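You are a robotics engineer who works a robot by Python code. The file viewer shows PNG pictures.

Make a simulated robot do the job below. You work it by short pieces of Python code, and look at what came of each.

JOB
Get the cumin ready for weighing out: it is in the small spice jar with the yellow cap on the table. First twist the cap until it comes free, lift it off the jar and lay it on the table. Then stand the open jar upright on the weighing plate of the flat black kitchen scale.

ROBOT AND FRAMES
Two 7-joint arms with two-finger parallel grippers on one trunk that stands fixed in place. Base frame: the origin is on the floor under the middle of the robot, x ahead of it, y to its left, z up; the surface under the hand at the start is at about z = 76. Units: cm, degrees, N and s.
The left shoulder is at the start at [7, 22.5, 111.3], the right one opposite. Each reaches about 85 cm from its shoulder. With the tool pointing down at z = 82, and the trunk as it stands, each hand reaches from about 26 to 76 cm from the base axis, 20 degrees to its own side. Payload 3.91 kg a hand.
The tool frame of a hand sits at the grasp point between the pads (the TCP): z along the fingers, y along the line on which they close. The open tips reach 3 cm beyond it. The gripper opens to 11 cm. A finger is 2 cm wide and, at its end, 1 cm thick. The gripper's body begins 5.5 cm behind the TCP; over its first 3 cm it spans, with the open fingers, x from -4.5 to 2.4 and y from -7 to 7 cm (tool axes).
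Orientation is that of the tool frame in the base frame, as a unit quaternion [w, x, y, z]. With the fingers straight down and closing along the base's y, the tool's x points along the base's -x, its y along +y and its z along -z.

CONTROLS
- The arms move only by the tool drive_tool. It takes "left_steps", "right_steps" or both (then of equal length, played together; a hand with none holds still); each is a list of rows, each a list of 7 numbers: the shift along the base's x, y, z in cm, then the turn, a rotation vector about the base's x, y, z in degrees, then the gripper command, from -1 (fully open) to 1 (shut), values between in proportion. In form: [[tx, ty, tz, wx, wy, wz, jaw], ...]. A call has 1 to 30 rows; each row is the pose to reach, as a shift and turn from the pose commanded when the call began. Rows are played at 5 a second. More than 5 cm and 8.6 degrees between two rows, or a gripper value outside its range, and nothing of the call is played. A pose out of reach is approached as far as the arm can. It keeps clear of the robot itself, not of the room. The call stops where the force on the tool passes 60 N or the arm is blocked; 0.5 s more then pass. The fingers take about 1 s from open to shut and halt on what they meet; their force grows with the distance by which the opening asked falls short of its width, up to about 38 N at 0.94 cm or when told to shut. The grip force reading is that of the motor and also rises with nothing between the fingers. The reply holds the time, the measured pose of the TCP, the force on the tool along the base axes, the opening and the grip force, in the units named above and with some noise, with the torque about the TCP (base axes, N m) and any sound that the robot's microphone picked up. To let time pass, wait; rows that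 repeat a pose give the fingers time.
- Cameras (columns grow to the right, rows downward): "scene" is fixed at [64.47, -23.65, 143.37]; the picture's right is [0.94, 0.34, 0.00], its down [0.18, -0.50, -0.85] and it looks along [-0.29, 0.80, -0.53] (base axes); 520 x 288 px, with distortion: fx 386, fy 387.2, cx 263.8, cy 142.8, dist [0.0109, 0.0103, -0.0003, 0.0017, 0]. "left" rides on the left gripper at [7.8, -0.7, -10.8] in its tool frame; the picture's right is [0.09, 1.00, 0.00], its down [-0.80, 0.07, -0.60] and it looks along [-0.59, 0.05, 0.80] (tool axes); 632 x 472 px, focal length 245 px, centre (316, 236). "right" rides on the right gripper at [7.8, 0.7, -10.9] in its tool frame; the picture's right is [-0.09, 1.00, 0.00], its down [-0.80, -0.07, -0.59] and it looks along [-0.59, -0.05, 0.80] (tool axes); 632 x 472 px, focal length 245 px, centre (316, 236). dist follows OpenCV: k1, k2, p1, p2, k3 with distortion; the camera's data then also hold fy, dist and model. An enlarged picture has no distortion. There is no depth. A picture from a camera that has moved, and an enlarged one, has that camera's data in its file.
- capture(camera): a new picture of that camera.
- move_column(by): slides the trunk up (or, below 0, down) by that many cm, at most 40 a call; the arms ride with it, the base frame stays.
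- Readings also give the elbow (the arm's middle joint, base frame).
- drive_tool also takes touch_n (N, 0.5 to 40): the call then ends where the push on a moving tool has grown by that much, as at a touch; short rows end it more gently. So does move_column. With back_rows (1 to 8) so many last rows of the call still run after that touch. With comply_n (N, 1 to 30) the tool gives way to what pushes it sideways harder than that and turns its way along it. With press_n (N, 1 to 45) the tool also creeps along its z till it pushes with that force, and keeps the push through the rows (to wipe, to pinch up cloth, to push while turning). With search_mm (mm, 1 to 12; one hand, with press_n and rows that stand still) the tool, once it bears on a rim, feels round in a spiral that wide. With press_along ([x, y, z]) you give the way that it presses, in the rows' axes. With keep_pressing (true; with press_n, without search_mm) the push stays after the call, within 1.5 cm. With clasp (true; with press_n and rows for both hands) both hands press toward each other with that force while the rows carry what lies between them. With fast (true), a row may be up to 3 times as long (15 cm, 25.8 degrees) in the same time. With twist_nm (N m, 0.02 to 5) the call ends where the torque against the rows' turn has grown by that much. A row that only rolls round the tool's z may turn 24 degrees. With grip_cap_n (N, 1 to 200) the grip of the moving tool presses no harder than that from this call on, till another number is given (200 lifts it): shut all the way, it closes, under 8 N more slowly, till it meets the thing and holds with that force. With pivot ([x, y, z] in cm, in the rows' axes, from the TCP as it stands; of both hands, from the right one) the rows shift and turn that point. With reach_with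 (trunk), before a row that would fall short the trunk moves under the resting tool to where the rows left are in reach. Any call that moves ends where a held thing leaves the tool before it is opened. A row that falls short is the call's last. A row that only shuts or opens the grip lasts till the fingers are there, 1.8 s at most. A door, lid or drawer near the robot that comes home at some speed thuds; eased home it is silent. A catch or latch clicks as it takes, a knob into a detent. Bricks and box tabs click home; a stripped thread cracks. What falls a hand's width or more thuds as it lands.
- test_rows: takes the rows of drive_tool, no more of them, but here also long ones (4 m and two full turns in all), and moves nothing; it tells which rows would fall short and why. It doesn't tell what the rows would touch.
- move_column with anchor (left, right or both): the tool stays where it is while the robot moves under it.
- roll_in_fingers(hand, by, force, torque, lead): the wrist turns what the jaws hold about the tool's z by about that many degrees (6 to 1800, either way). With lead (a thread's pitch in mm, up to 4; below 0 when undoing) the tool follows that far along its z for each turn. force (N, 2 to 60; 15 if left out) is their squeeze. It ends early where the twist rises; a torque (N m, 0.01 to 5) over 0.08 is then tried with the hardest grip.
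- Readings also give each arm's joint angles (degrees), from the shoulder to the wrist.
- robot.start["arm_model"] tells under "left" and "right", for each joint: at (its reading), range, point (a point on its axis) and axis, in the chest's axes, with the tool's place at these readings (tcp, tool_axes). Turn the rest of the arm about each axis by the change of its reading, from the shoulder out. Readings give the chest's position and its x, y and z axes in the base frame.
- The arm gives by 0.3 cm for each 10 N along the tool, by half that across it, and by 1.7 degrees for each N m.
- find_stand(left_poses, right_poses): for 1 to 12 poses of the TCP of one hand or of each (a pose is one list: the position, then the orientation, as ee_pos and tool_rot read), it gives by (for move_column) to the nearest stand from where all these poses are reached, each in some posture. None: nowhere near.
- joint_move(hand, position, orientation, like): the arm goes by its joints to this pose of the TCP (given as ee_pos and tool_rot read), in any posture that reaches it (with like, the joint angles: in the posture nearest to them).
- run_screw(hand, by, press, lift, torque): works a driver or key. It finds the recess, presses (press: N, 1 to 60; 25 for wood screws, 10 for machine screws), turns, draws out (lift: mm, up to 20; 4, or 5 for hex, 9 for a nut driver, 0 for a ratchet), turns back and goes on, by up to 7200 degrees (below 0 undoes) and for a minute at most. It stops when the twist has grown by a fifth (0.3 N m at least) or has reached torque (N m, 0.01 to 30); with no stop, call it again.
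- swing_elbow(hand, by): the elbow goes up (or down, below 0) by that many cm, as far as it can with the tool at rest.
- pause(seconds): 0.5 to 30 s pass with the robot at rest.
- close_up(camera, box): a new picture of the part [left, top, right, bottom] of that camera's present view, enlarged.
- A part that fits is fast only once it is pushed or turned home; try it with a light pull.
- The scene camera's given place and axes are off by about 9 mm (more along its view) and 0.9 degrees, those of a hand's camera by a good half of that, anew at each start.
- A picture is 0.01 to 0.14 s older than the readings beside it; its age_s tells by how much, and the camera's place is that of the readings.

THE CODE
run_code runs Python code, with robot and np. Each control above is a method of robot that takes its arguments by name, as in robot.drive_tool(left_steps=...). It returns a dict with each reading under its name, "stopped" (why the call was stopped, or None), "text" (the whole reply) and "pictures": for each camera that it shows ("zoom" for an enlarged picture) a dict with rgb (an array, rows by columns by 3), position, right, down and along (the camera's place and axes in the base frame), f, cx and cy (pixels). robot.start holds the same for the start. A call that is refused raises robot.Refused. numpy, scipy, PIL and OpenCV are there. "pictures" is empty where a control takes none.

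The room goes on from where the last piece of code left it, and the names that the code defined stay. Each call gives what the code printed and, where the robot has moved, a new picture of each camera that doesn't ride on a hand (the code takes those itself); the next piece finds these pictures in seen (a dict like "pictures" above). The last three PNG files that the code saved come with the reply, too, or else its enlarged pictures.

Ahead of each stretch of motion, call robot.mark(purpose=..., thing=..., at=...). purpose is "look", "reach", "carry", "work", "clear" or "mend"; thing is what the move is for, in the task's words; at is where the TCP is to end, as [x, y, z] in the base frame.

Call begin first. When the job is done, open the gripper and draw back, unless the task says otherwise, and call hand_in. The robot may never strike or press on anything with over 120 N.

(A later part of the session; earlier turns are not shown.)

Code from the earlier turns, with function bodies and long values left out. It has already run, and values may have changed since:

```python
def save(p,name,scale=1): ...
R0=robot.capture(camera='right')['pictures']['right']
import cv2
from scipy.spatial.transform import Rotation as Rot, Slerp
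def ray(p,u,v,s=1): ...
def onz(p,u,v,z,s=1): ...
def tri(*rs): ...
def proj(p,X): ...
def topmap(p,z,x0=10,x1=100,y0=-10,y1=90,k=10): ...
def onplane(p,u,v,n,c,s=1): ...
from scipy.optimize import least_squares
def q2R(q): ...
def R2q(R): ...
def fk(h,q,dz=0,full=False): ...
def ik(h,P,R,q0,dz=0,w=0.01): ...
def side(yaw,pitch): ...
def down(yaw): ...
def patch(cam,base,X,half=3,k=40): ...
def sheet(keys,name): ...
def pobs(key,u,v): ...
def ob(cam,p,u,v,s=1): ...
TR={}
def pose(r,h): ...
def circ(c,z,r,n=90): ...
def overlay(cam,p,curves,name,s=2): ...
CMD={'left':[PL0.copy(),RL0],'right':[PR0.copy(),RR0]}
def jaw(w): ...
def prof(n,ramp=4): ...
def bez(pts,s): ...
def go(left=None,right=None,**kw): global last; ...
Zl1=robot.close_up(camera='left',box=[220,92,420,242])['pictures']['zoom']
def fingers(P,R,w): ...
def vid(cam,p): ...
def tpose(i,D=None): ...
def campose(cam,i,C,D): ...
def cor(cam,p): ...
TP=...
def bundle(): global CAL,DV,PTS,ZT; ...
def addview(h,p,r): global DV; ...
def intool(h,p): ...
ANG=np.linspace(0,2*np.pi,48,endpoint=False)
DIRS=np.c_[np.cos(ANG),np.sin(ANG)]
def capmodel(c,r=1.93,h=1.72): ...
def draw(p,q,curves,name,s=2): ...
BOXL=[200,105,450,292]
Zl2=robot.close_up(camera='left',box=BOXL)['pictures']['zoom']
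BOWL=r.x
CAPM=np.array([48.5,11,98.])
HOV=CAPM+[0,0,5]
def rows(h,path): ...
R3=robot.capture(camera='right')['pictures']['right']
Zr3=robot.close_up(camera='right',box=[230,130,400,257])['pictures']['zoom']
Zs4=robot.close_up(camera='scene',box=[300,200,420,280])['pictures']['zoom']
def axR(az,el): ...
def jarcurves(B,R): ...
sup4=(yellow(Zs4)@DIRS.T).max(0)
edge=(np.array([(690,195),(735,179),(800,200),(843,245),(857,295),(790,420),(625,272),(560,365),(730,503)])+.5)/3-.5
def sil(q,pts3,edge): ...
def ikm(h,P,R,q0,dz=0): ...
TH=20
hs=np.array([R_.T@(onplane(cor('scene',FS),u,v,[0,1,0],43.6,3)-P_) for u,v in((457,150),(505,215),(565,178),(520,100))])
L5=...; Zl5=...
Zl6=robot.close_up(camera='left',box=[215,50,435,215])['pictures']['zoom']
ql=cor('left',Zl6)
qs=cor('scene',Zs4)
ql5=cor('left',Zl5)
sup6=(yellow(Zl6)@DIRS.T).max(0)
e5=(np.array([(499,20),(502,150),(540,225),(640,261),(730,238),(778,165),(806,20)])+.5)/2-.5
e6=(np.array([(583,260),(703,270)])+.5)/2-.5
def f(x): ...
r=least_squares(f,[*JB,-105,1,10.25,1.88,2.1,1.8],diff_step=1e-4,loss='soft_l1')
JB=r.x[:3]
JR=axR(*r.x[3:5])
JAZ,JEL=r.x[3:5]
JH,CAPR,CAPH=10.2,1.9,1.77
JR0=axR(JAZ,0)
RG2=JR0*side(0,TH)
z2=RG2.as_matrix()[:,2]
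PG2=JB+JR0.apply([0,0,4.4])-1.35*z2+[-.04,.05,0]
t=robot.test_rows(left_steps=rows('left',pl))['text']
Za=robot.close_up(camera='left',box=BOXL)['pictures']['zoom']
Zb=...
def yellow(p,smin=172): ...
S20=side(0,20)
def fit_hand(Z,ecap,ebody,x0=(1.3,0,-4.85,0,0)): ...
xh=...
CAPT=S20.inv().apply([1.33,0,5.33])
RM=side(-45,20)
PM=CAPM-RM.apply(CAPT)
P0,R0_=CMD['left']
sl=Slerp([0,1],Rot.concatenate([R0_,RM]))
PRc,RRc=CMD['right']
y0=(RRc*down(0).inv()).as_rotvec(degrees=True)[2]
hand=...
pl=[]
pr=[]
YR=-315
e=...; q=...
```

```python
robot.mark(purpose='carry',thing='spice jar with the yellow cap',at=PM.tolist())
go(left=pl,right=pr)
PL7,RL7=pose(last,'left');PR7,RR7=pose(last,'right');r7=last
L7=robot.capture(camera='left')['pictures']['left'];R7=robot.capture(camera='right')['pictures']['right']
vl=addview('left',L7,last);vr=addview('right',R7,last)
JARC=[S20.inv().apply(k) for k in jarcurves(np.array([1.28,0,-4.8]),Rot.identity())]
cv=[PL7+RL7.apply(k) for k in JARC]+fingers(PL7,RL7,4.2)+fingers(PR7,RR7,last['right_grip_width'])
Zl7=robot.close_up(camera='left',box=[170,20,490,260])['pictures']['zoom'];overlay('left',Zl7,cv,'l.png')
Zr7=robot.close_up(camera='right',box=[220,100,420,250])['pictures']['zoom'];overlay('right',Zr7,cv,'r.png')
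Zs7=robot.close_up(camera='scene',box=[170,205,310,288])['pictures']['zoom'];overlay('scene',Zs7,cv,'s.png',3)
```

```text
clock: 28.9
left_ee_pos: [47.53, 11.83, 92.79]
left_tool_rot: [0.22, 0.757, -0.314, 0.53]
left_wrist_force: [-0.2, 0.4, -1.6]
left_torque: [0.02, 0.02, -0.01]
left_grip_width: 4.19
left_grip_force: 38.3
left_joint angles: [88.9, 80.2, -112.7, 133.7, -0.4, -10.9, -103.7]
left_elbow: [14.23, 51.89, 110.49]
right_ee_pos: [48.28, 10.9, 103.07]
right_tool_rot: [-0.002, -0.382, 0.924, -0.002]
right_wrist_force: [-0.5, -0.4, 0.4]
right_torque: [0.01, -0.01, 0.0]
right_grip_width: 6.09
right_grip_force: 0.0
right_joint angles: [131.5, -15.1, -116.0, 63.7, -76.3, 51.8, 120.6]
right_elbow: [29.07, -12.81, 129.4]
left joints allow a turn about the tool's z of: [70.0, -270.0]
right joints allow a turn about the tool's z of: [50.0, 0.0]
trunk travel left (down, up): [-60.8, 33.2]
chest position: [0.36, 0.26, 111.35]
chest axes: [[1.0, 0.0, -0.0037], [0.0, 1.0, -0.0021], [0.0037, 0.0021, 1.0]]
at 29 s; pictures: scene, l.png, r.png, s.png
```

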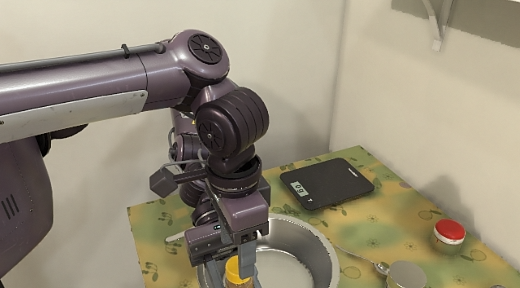

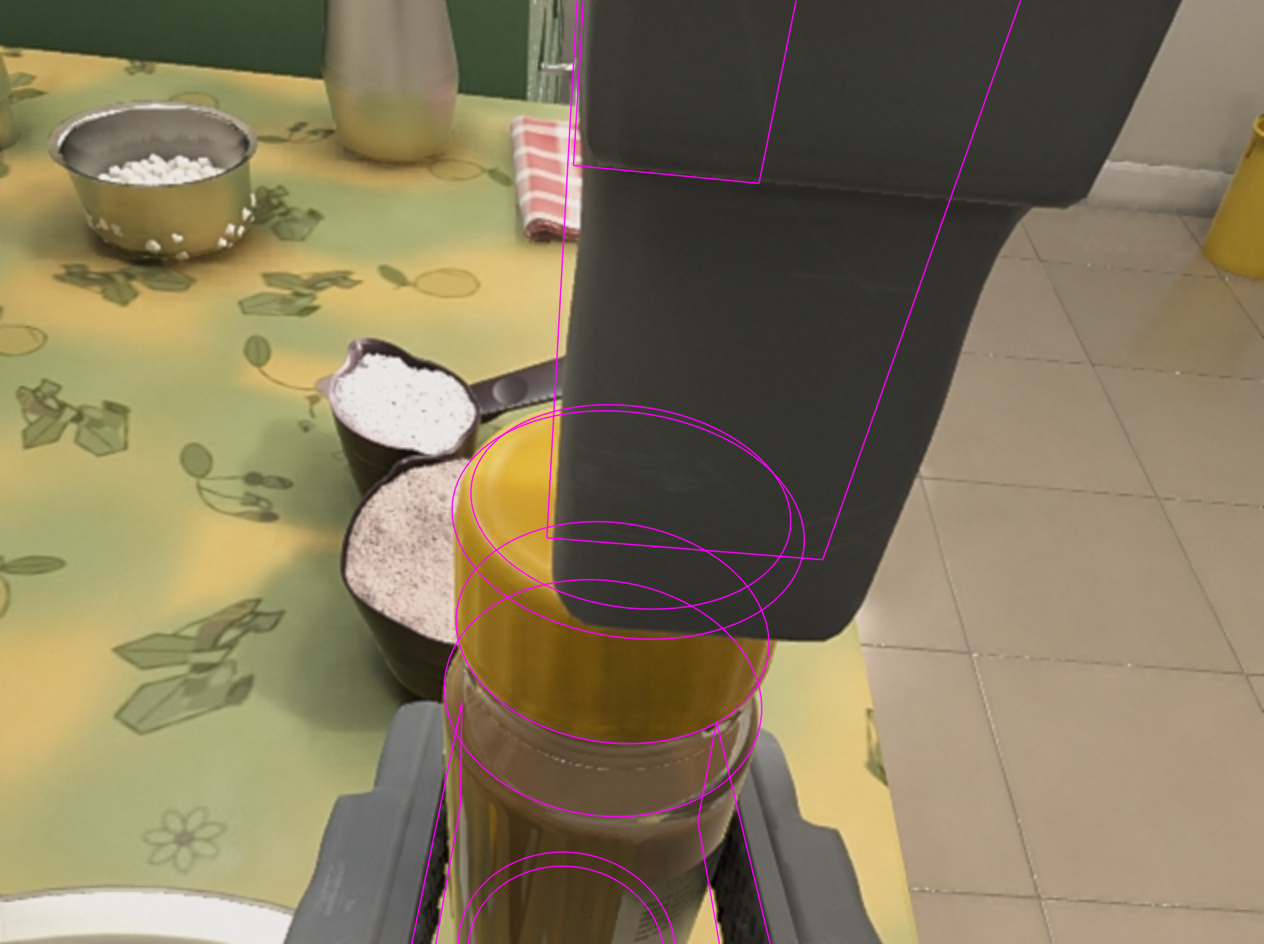

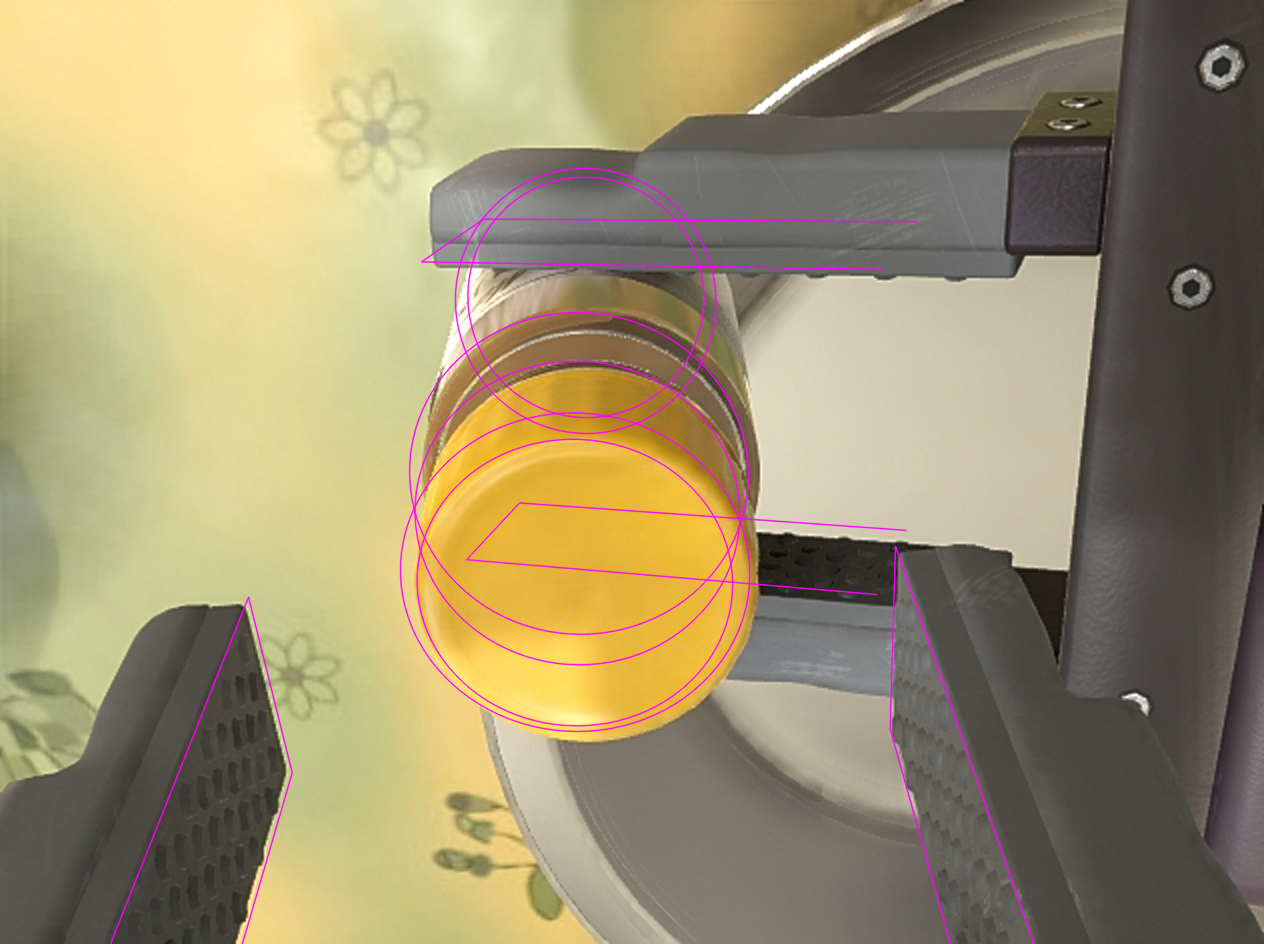

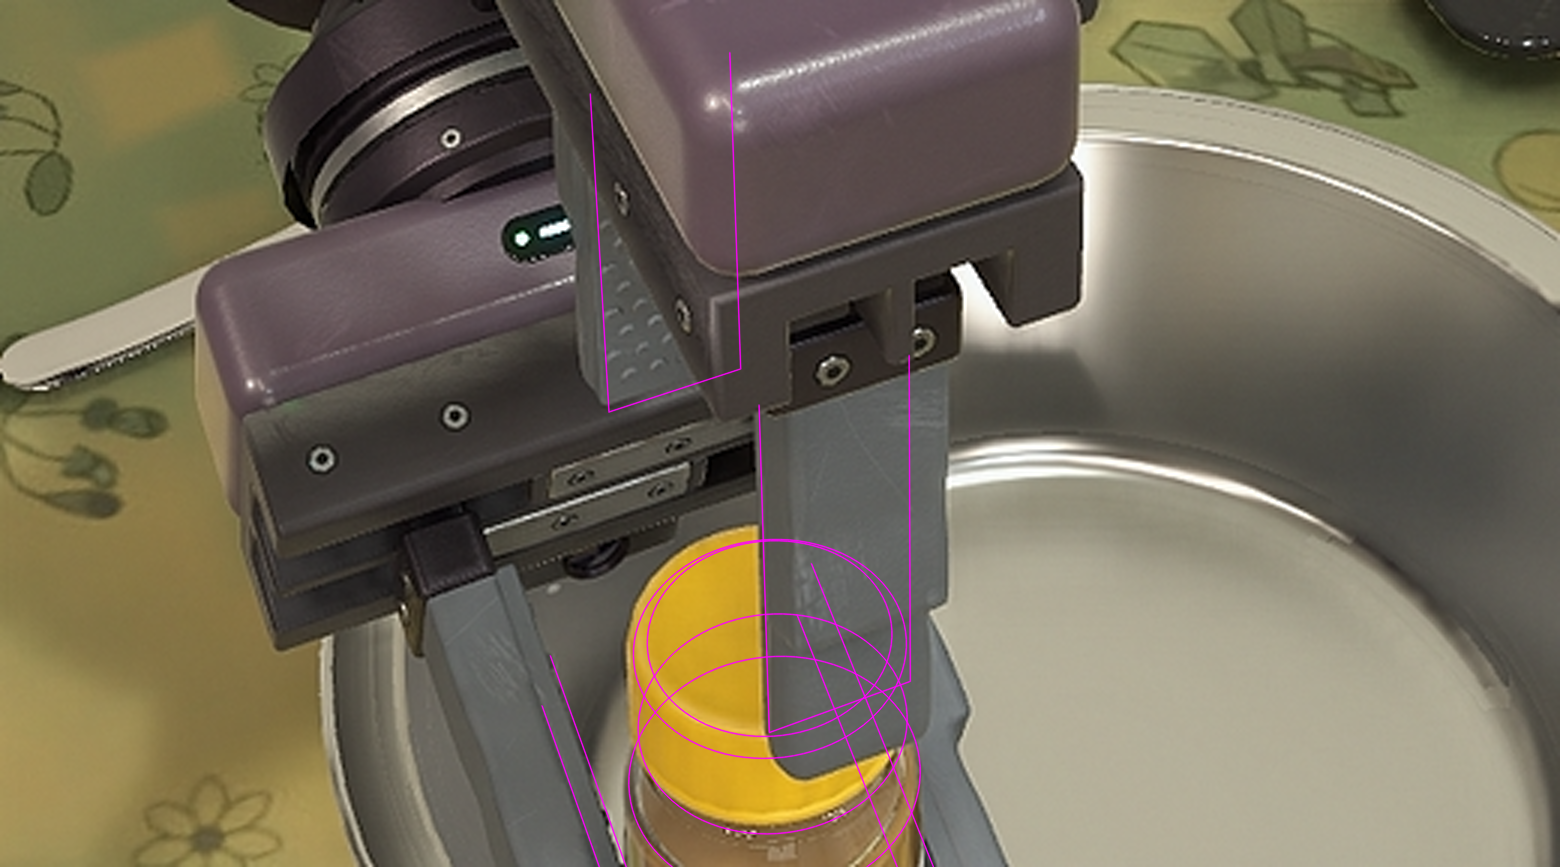

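```python
w7=last['right_grip_width']/2
TP+=[(ob('right',Zr7,246,601,2),vr,(1,-w7,0),.04),(ob('right',Zr7,290,772,2),vr,(-1,-w7,0),.04),(ob('right',Zr7,897,550,2),vr,(1,w7,0),.04),(ob('right',Zr7,892,730,2),vr,(-1,w7,0),.04),
 (ob('right',Zr7,432,266,2),vl,(1,2.12,0),.05),(ob('scene',Zs7,606,406,3),vr,(1,w7,0),.06),(ob('left',Zl7,712,636,2),vr,(0,w7+.85,-.05),.08)]
TR['g1']=dict(kind='table',obs=[ob('right',Zr7,375,131,2),ob('right',R0,657,378,2),ob('right',R3,752,242,2)])
TR['g2']=dict(kind='table',obs=[ob('right',Zr7,294,676,2),ob('right',R0,719,479,2),ob('right',R3,936,189,2),ob('left',Zl7,185,838,2)])
TR[5]['obs'].append(ob('scene',Zs7,208,840,3));TR[6]['obs'].append(ob('right',R3,538,133,2));TR[8]['obs'].append(ob('right',Zr3,1071,425,2))
bundle()
Pl,Rl=tpose(vl);Pr,Rr=tpose(vr)
print('cap by left',Pl+Rl@S20.inv().apply([1.28,0,5.4])-Pr)
qr=cor('right',Zr7);qs=cor('scene',Zs7)
er=(np.array([(590,368),(480,411),(421,520),(415,590),(465,692),(590,742),(710,692),(759,575),(748,495),(690,408)])+.5)/2-.5
es=(np.array([(750,526),(680,552),(630,640),(637,735),(680,798),(770,824),(850,803)])+.5)/3-.5
el=(np.array([(455,520),(457,630),(520,716),(630,743),(730,717),(773,650),(500,436)])+.5)/2-.5
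r=least_squares(lambda x:np.r_[sil(qr,capmodel(x,CAPR,CAPH),er),sil(qs,capmodel(x,CAPR,CAPH),es),sil(cor('left',Zl7),capmodel(x,CAPR,CAPH),el)],CAPM,diff_step=1e-4);print('cap fit',r.x,r.x-Pr,np.std(r.fun))
DC=r.x-Pr
print('jar axis',Rl@S20.inv().apply([0,0,1]),'right axis',-Rr[:,2]*100)
PC=CMD['right'][0]+DC+[0,0,3-1.45]
base=[(CMD['right'][0]+(PC-CMD['right'][0])*s,down(YR),jaw(6)) for s in prof(4,2)]
print(robot.test_rows(right_steps=rows('right',base))['text'])
print(robot.test_rows(right_steps=rows('right',base+[(PC,down(YR+a),1.) for a in range(0,286,15)]))['text'])
```

```text
[[-0.02  0.27 -0.03 -0.26  0.33 -0.46]
 [ 0.7  -0.13 -0.31  0.28 -0.25  0.19]
 [-0.39  0.2   0.72 -0.07 -0.03  0.03]] [76.04  0.97  2.97] 
 [[ 0.11 -0.06  0.01  0.    0.1  -0.04]
 [ 0.06  0.15  0.1  -0.06 -0.1   0.19]
 [-0.03 -0.22  0.11 -0.01  0.07 -0.  ]
 [-0.   -0.    0.    0.   -0.    0.  ]
 [ 0.04 -0.   -0.04  0.05 -0.06 -0.09]
 [-0.13  0.01 -0.13 -0.12  0.12 -0.08]
 [-0.02  0.13 -0.    0.11  0.1   0.05]
 [-0.04  0.01 -0.04 -0.1  -0.02 -0.01]] rms 0.4103634772732479 1.7911613156934465
{11: array([45.79, 56.78, 77.79]), 12: array([49.24, 54.66, 77.84]), 'cap': array([63.54, 49.37, 86.28])}
cap by left [ 0.19  0.13 -4.85]
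cap fit [48.38 11.07 98.16] [ 0.14  0.16 -4.87] 0.8700884248495084
jar axis [ 0. -0.  1.] right axis [  0.18   0.7  100.  ]
every row is in reach
every row is in reach
at 29 s; pictures: scene
```

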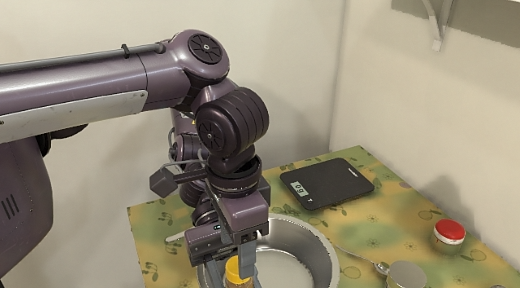

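```python
YG=YR-40
P0=CMD['right'][0]
pr=[(P0+(PC-P0)*s,down(YR-40*s),jaw(6-1*s)) for s in prof(6,2)]
t=robot.test_rows(right_steps=rows('right',pr+[(PC,down(YG+a),1.) for a in range(0,325,18)]))['text'];print(t)
assert t.startswith('every')
robot.mark(purpose='reach',thing='yellow cap',at=PC.tolist())
go(right=pr)
def both(tag=None):
    global Zl_,Zr_,Zs_
    Zl_=robot.close_up(camera='left',box=BOXL)['pictures']['zoom'];save(Zl_,'l.png',2)
    Zr_=robot.close_up(camera='right',box=[235,135,405,262])['pictures']['zoom'];draw(Zr_,intool('right',Zr_),[circ([0,0],1.55+.15,CAPR),circ([0,0],1.55+CAPH,CAPR)],'r.png')
    Zs_=robot.close_up(camera='scene',box=[190,230,290,288])['pictures']['zoom'];save(Zs_,'s.png',3)
both()
print('wanted reading',PR7+DC+[0,0,1.55])
```

```text
every row is in reach
clock: 30.6
left_ee_pos: [47.52, 11.83, 92.8]
left_tool_rot: [0.22, 0.757, -0.314, 0.53]
left_wrist_force: [0.1, -0.4, -1.2]
left_torque: [-0.02, 0.0, 0.02]
left_grip_width: 4.19
left_grip_force: 37.3
left_joint angles: [89.0, 80.3, -112.6, 133.8, -0.6, -10.9, -103.6]
left_elbow: [14.12, 51.68, 110.58]
right_ee_pos: [48.43, 11.02, 99.77]
right_tool_rot: [0.001, -0.042, 0.999, 0.0]
right_wrist_force: [0.1, 0.4, 0.0]
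right_torque: [0.03, 0.02, 0.01]
right_grip_width: 4.99
right_grip_force: 0.1
right_joint angles: [126.4, -13.6, -113.4, 65.7, -75.9, 44.9, 162.6]
right_elbow: [30.7, -13.65, 127.74]
right joints allow a turn about the tool's z of: [10.0, -50.0]
trunk travel left (down, up): [-60.8, 33.2]
chest position: [0.49, 0.34, 111.23]
chest axes: [[1.0, 0.0, -0.0037], [0.0, 1.0, -0.0022], [0.0037, 0.0022, 1.0]]
wanted reading [48.42 11.06 99.75]
at 31 s; pictures: scene, l.png, r.png, s.png
```

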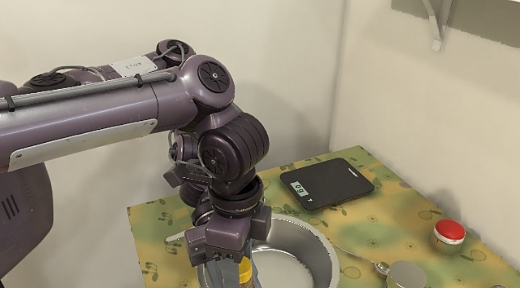

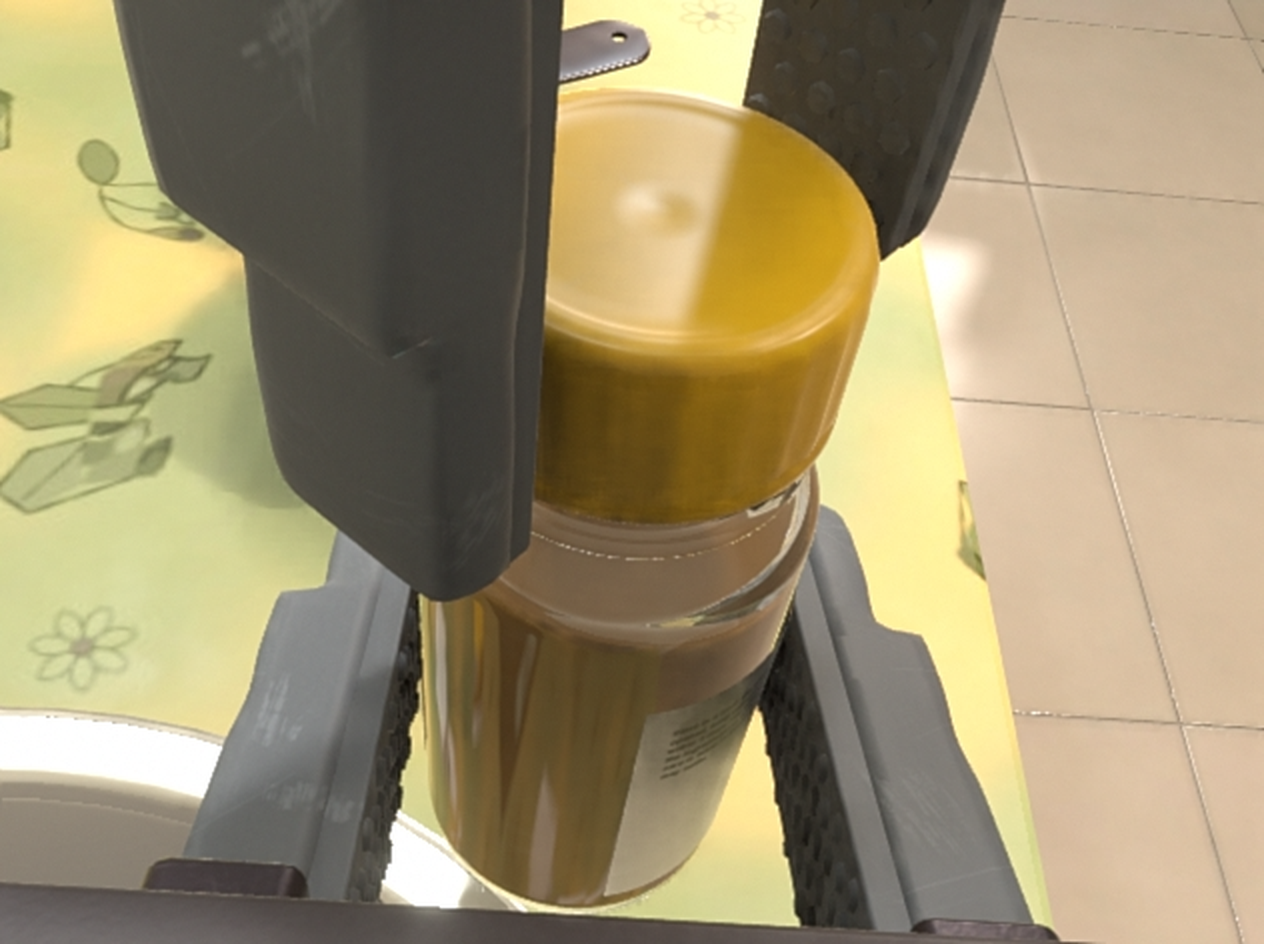

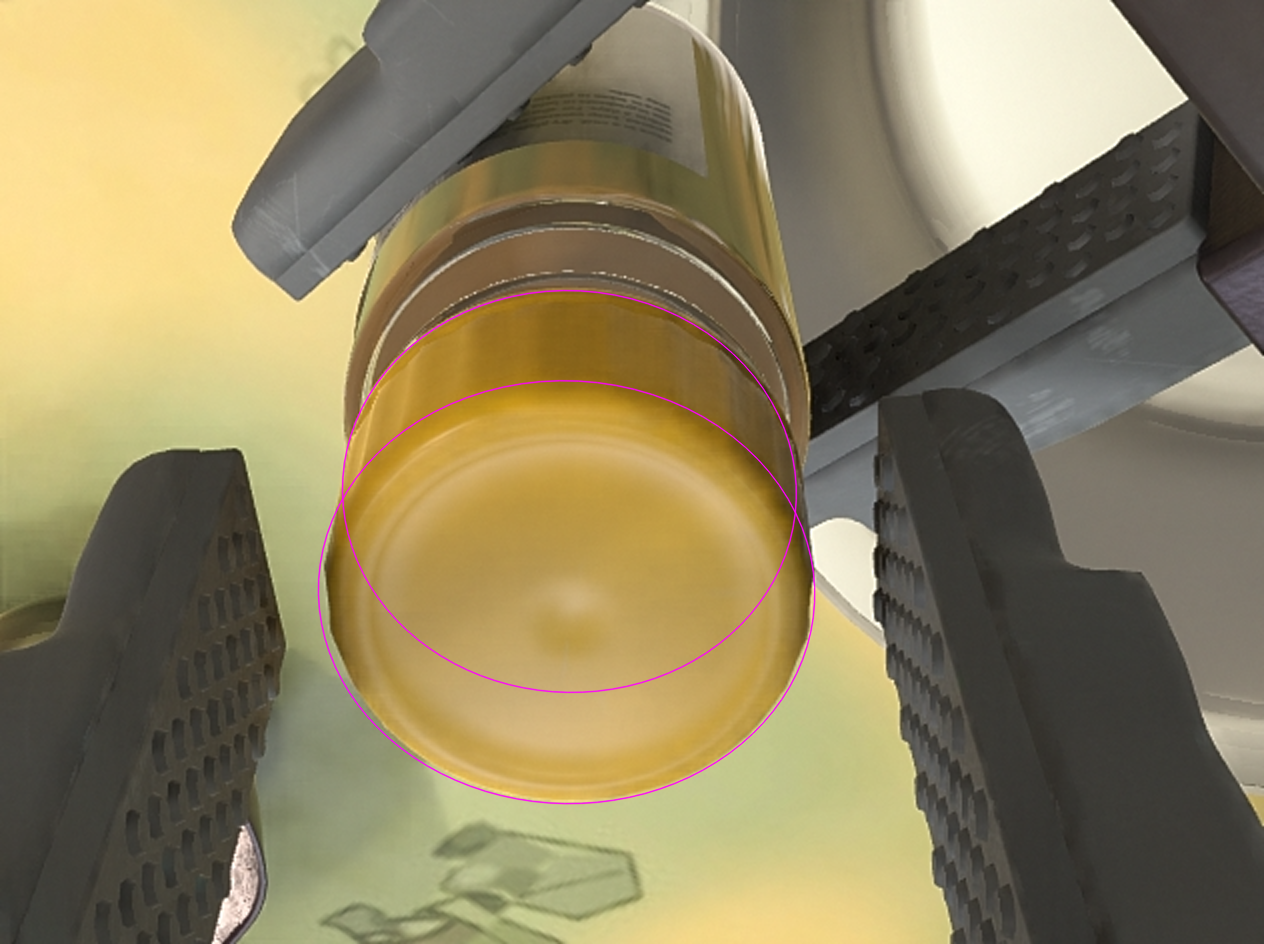

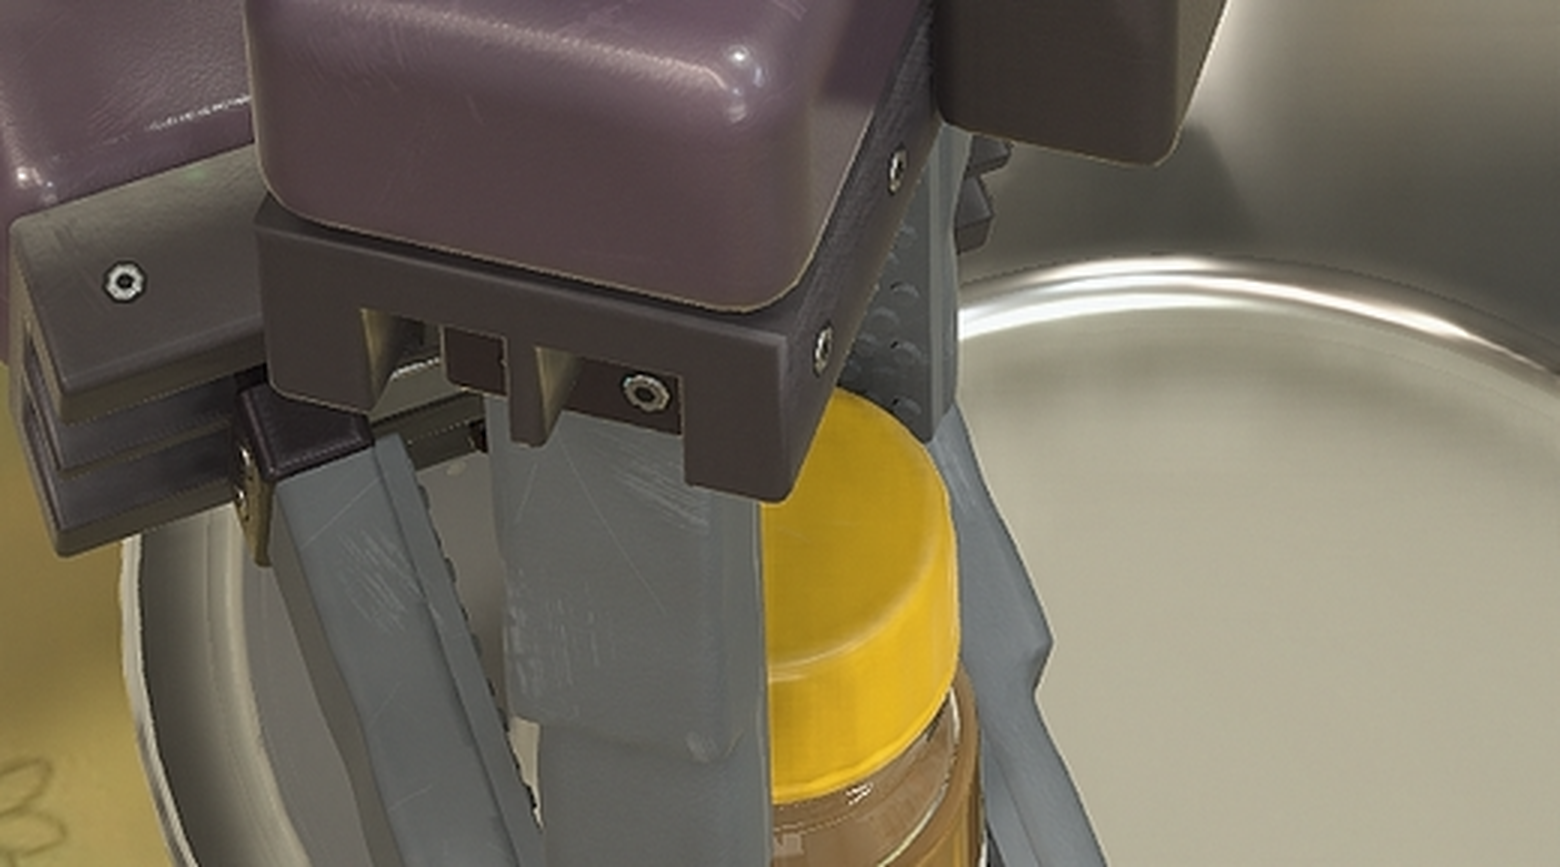

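```python
print(robot.test_rows(right_steps=rows('right',[(PC,down(YG+a),jaw(5)) for a in range(4,121,4)]))['text'])
print(robot.test_rows(right_steps=rows('right',[(PC,down(YG+a),jaw(3.8)) for a in range(11,325,11)]))['text'])
q=intool('right',R0);print('body corners',[onplane(q,u,v,[1,0,0],2.4,2) for u,v in((232,592),(998,547),(133,718),(1103,673),(1085,697))])
R8=robot.capture(camera='right')['pictures']['right'];save(R8,'r.png',2)
L8=robot.capture(camera='left')['pictures']['left'];save(L8,'l.png',2)
Pl,Rl=pose(last,'left');Pr,Rr=pose(last,'right')
H=Pl+Rl.apply(np.vstack([hs,hs+[0,2.4,0]]));print(np.c_[np.linalg.norm(H[:,:2]-Pr[:2],axis=1),H[:,2]-Pr[2]])
Z=robot.close_up(camera='scene',box=[150,160,300,270])['pictures']['zoom'];overlay('scene',Z,[H[[0,1,2,3,0]],H[[4,5,6,7,4]]],'s.png',3)
```

```text
every row is in reach
every row is in reach
body corners [array([ 2.4 , -5.24, -5.59]), array([ 2.4 ,  5.29, -5.61]), array([ 2.4 , -5.18, -7.39]), array([ 2.4 ,  5.29, -7.4 ]), array([ 2.4 ,  4.94, -7.64])]
[[ 9.83  6.65]
 [ 8.79  4.85]
 [10.55  3.62]
 [11.94  5.43]
 [ 9.68  6.65]
 [ 8.61  4.85]
 [10.41  3.62]
 [11.81  5.43]]
at 31 s; pictures: scene, r.png, l.png, s.png
```

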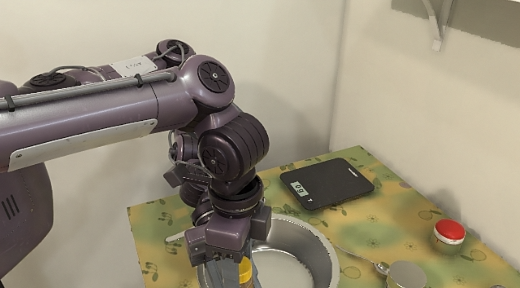

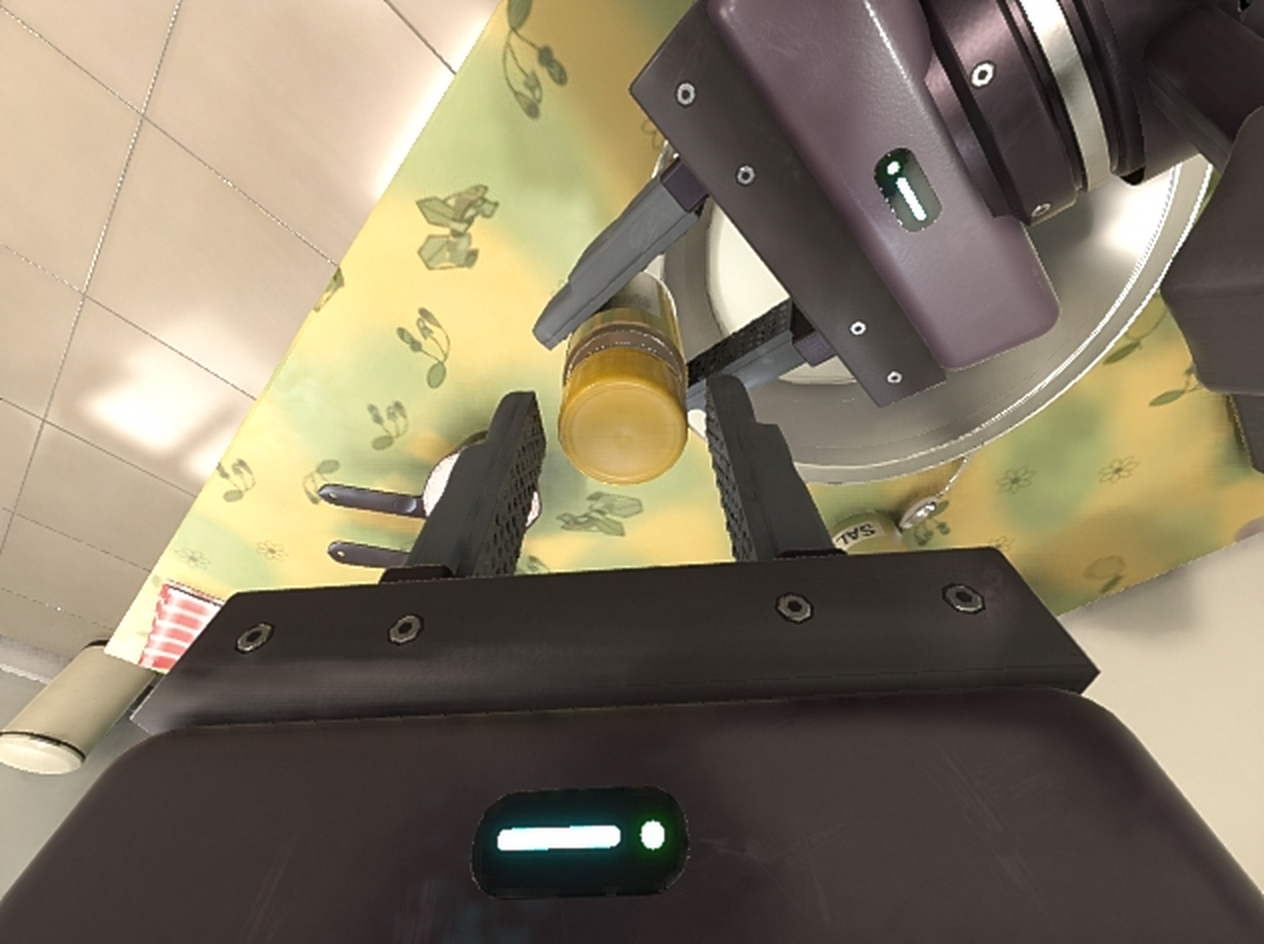

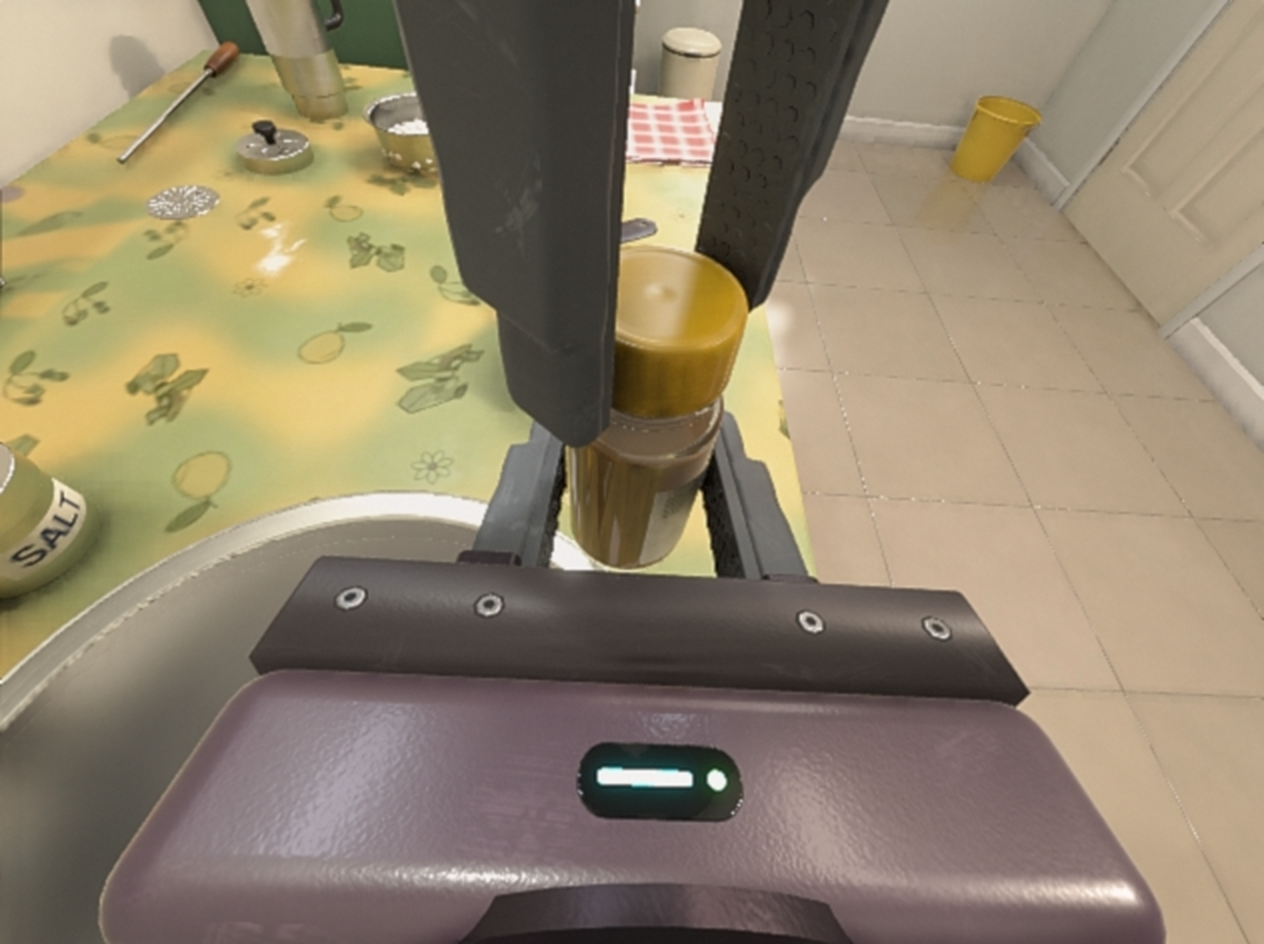

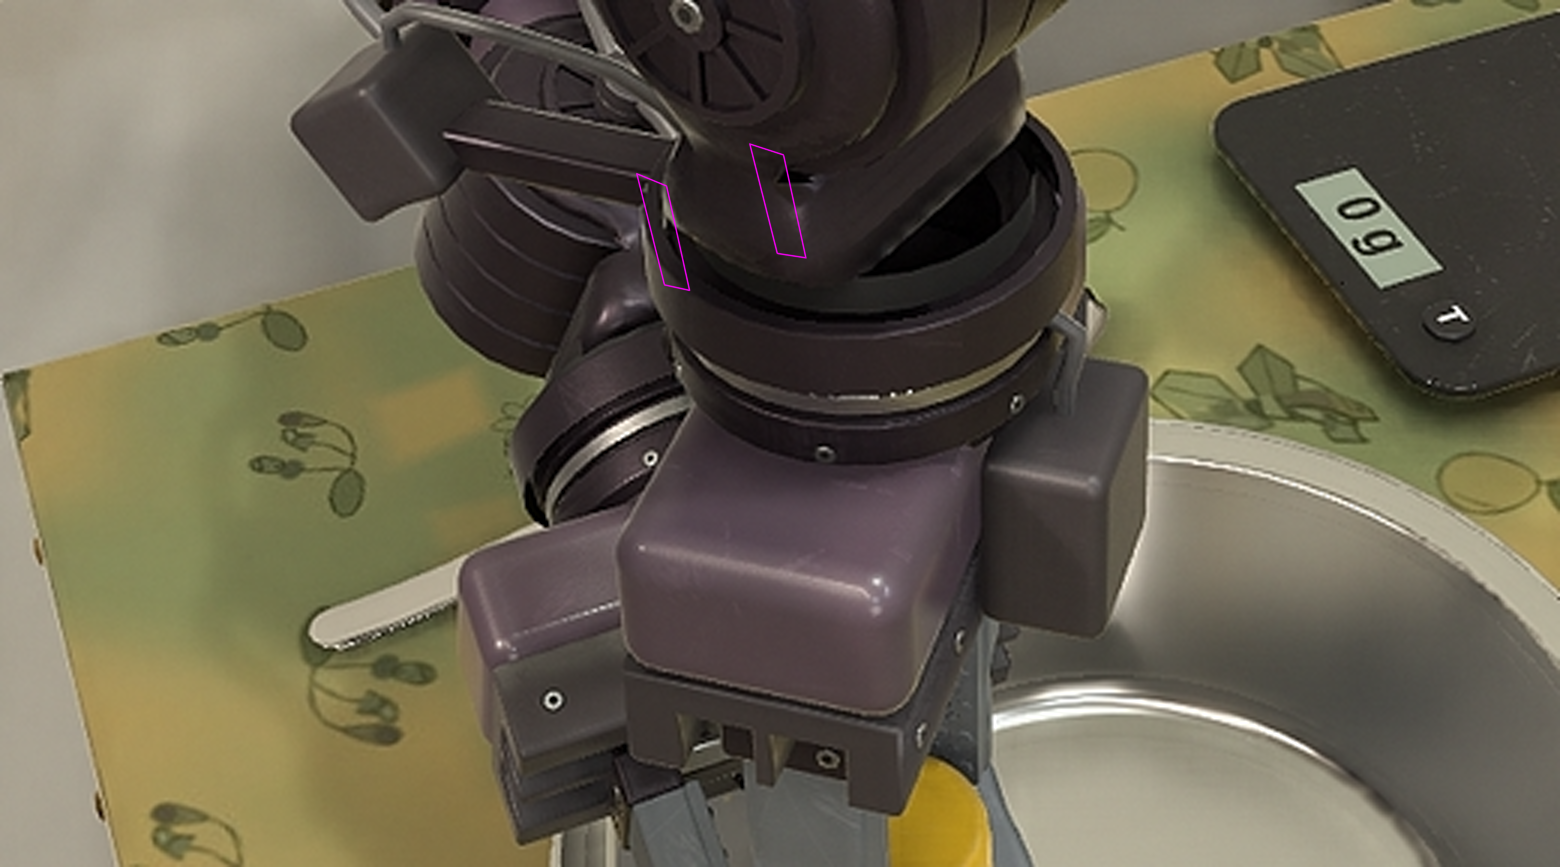

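```python
robot.mark(purpose='work',thing='yellow cap',at=PC.tolist())
LEAD=.3
pr=[(PC,down(YG),1.)]+[(PC+[0,0,LEAD*a/360],down(YG+a),1.) for a in (3,8,15,23,31,39,45)]
go(right=pr)
both()
```

```text
clock: 33.1
left_ee_pos: [47.58, 11.79, 92.76]
left_tool_rot: [0.221, 0.757, -0.314, 0.529]
left_wrist_force: [0.6, 0.3, -3.1]
left_torque: [0.08, 0.24, 0.03]
left_grip_width: 4.19
left_grip_force: 38.3
left_joint angles: [88.9, 80.1, -112.6, 133.6, -0.3, -10.9, -103.6]
left_elbow: [13.99, 51.64, 110.39]
right_ee_pos: [48.48, 10.89, 99.79]
right_tool_rot: [0.001, -0.42, 0.908, -0.002]
right_wrist_force: [-1.3, -0.2, 2.0]
right_torque: [-0.09, -0.11, -0.04]
right_grip_width: 3.78
right_grip_force: 38.3
right_joint angles: [131.9, -14.2, -120.3, 70.2, -64.4, 51.2, 125.4]
right_elbow: [29.26, -13.39, 129.5]
right joints allow a turn about the tool's z of: [60.0, 0.0]
trunk travel left (down, up): [-60.8, 33.2]
chest position: [0.49, 0.32, 111.24]
chest axes: [[1.0, 0.0, -0.0038], [0.0, 1.0, -0.0019], [0.0038, 0.0019, 1.0]]
at 33 s; pictures: scene, l.png, r.png, s.png
```

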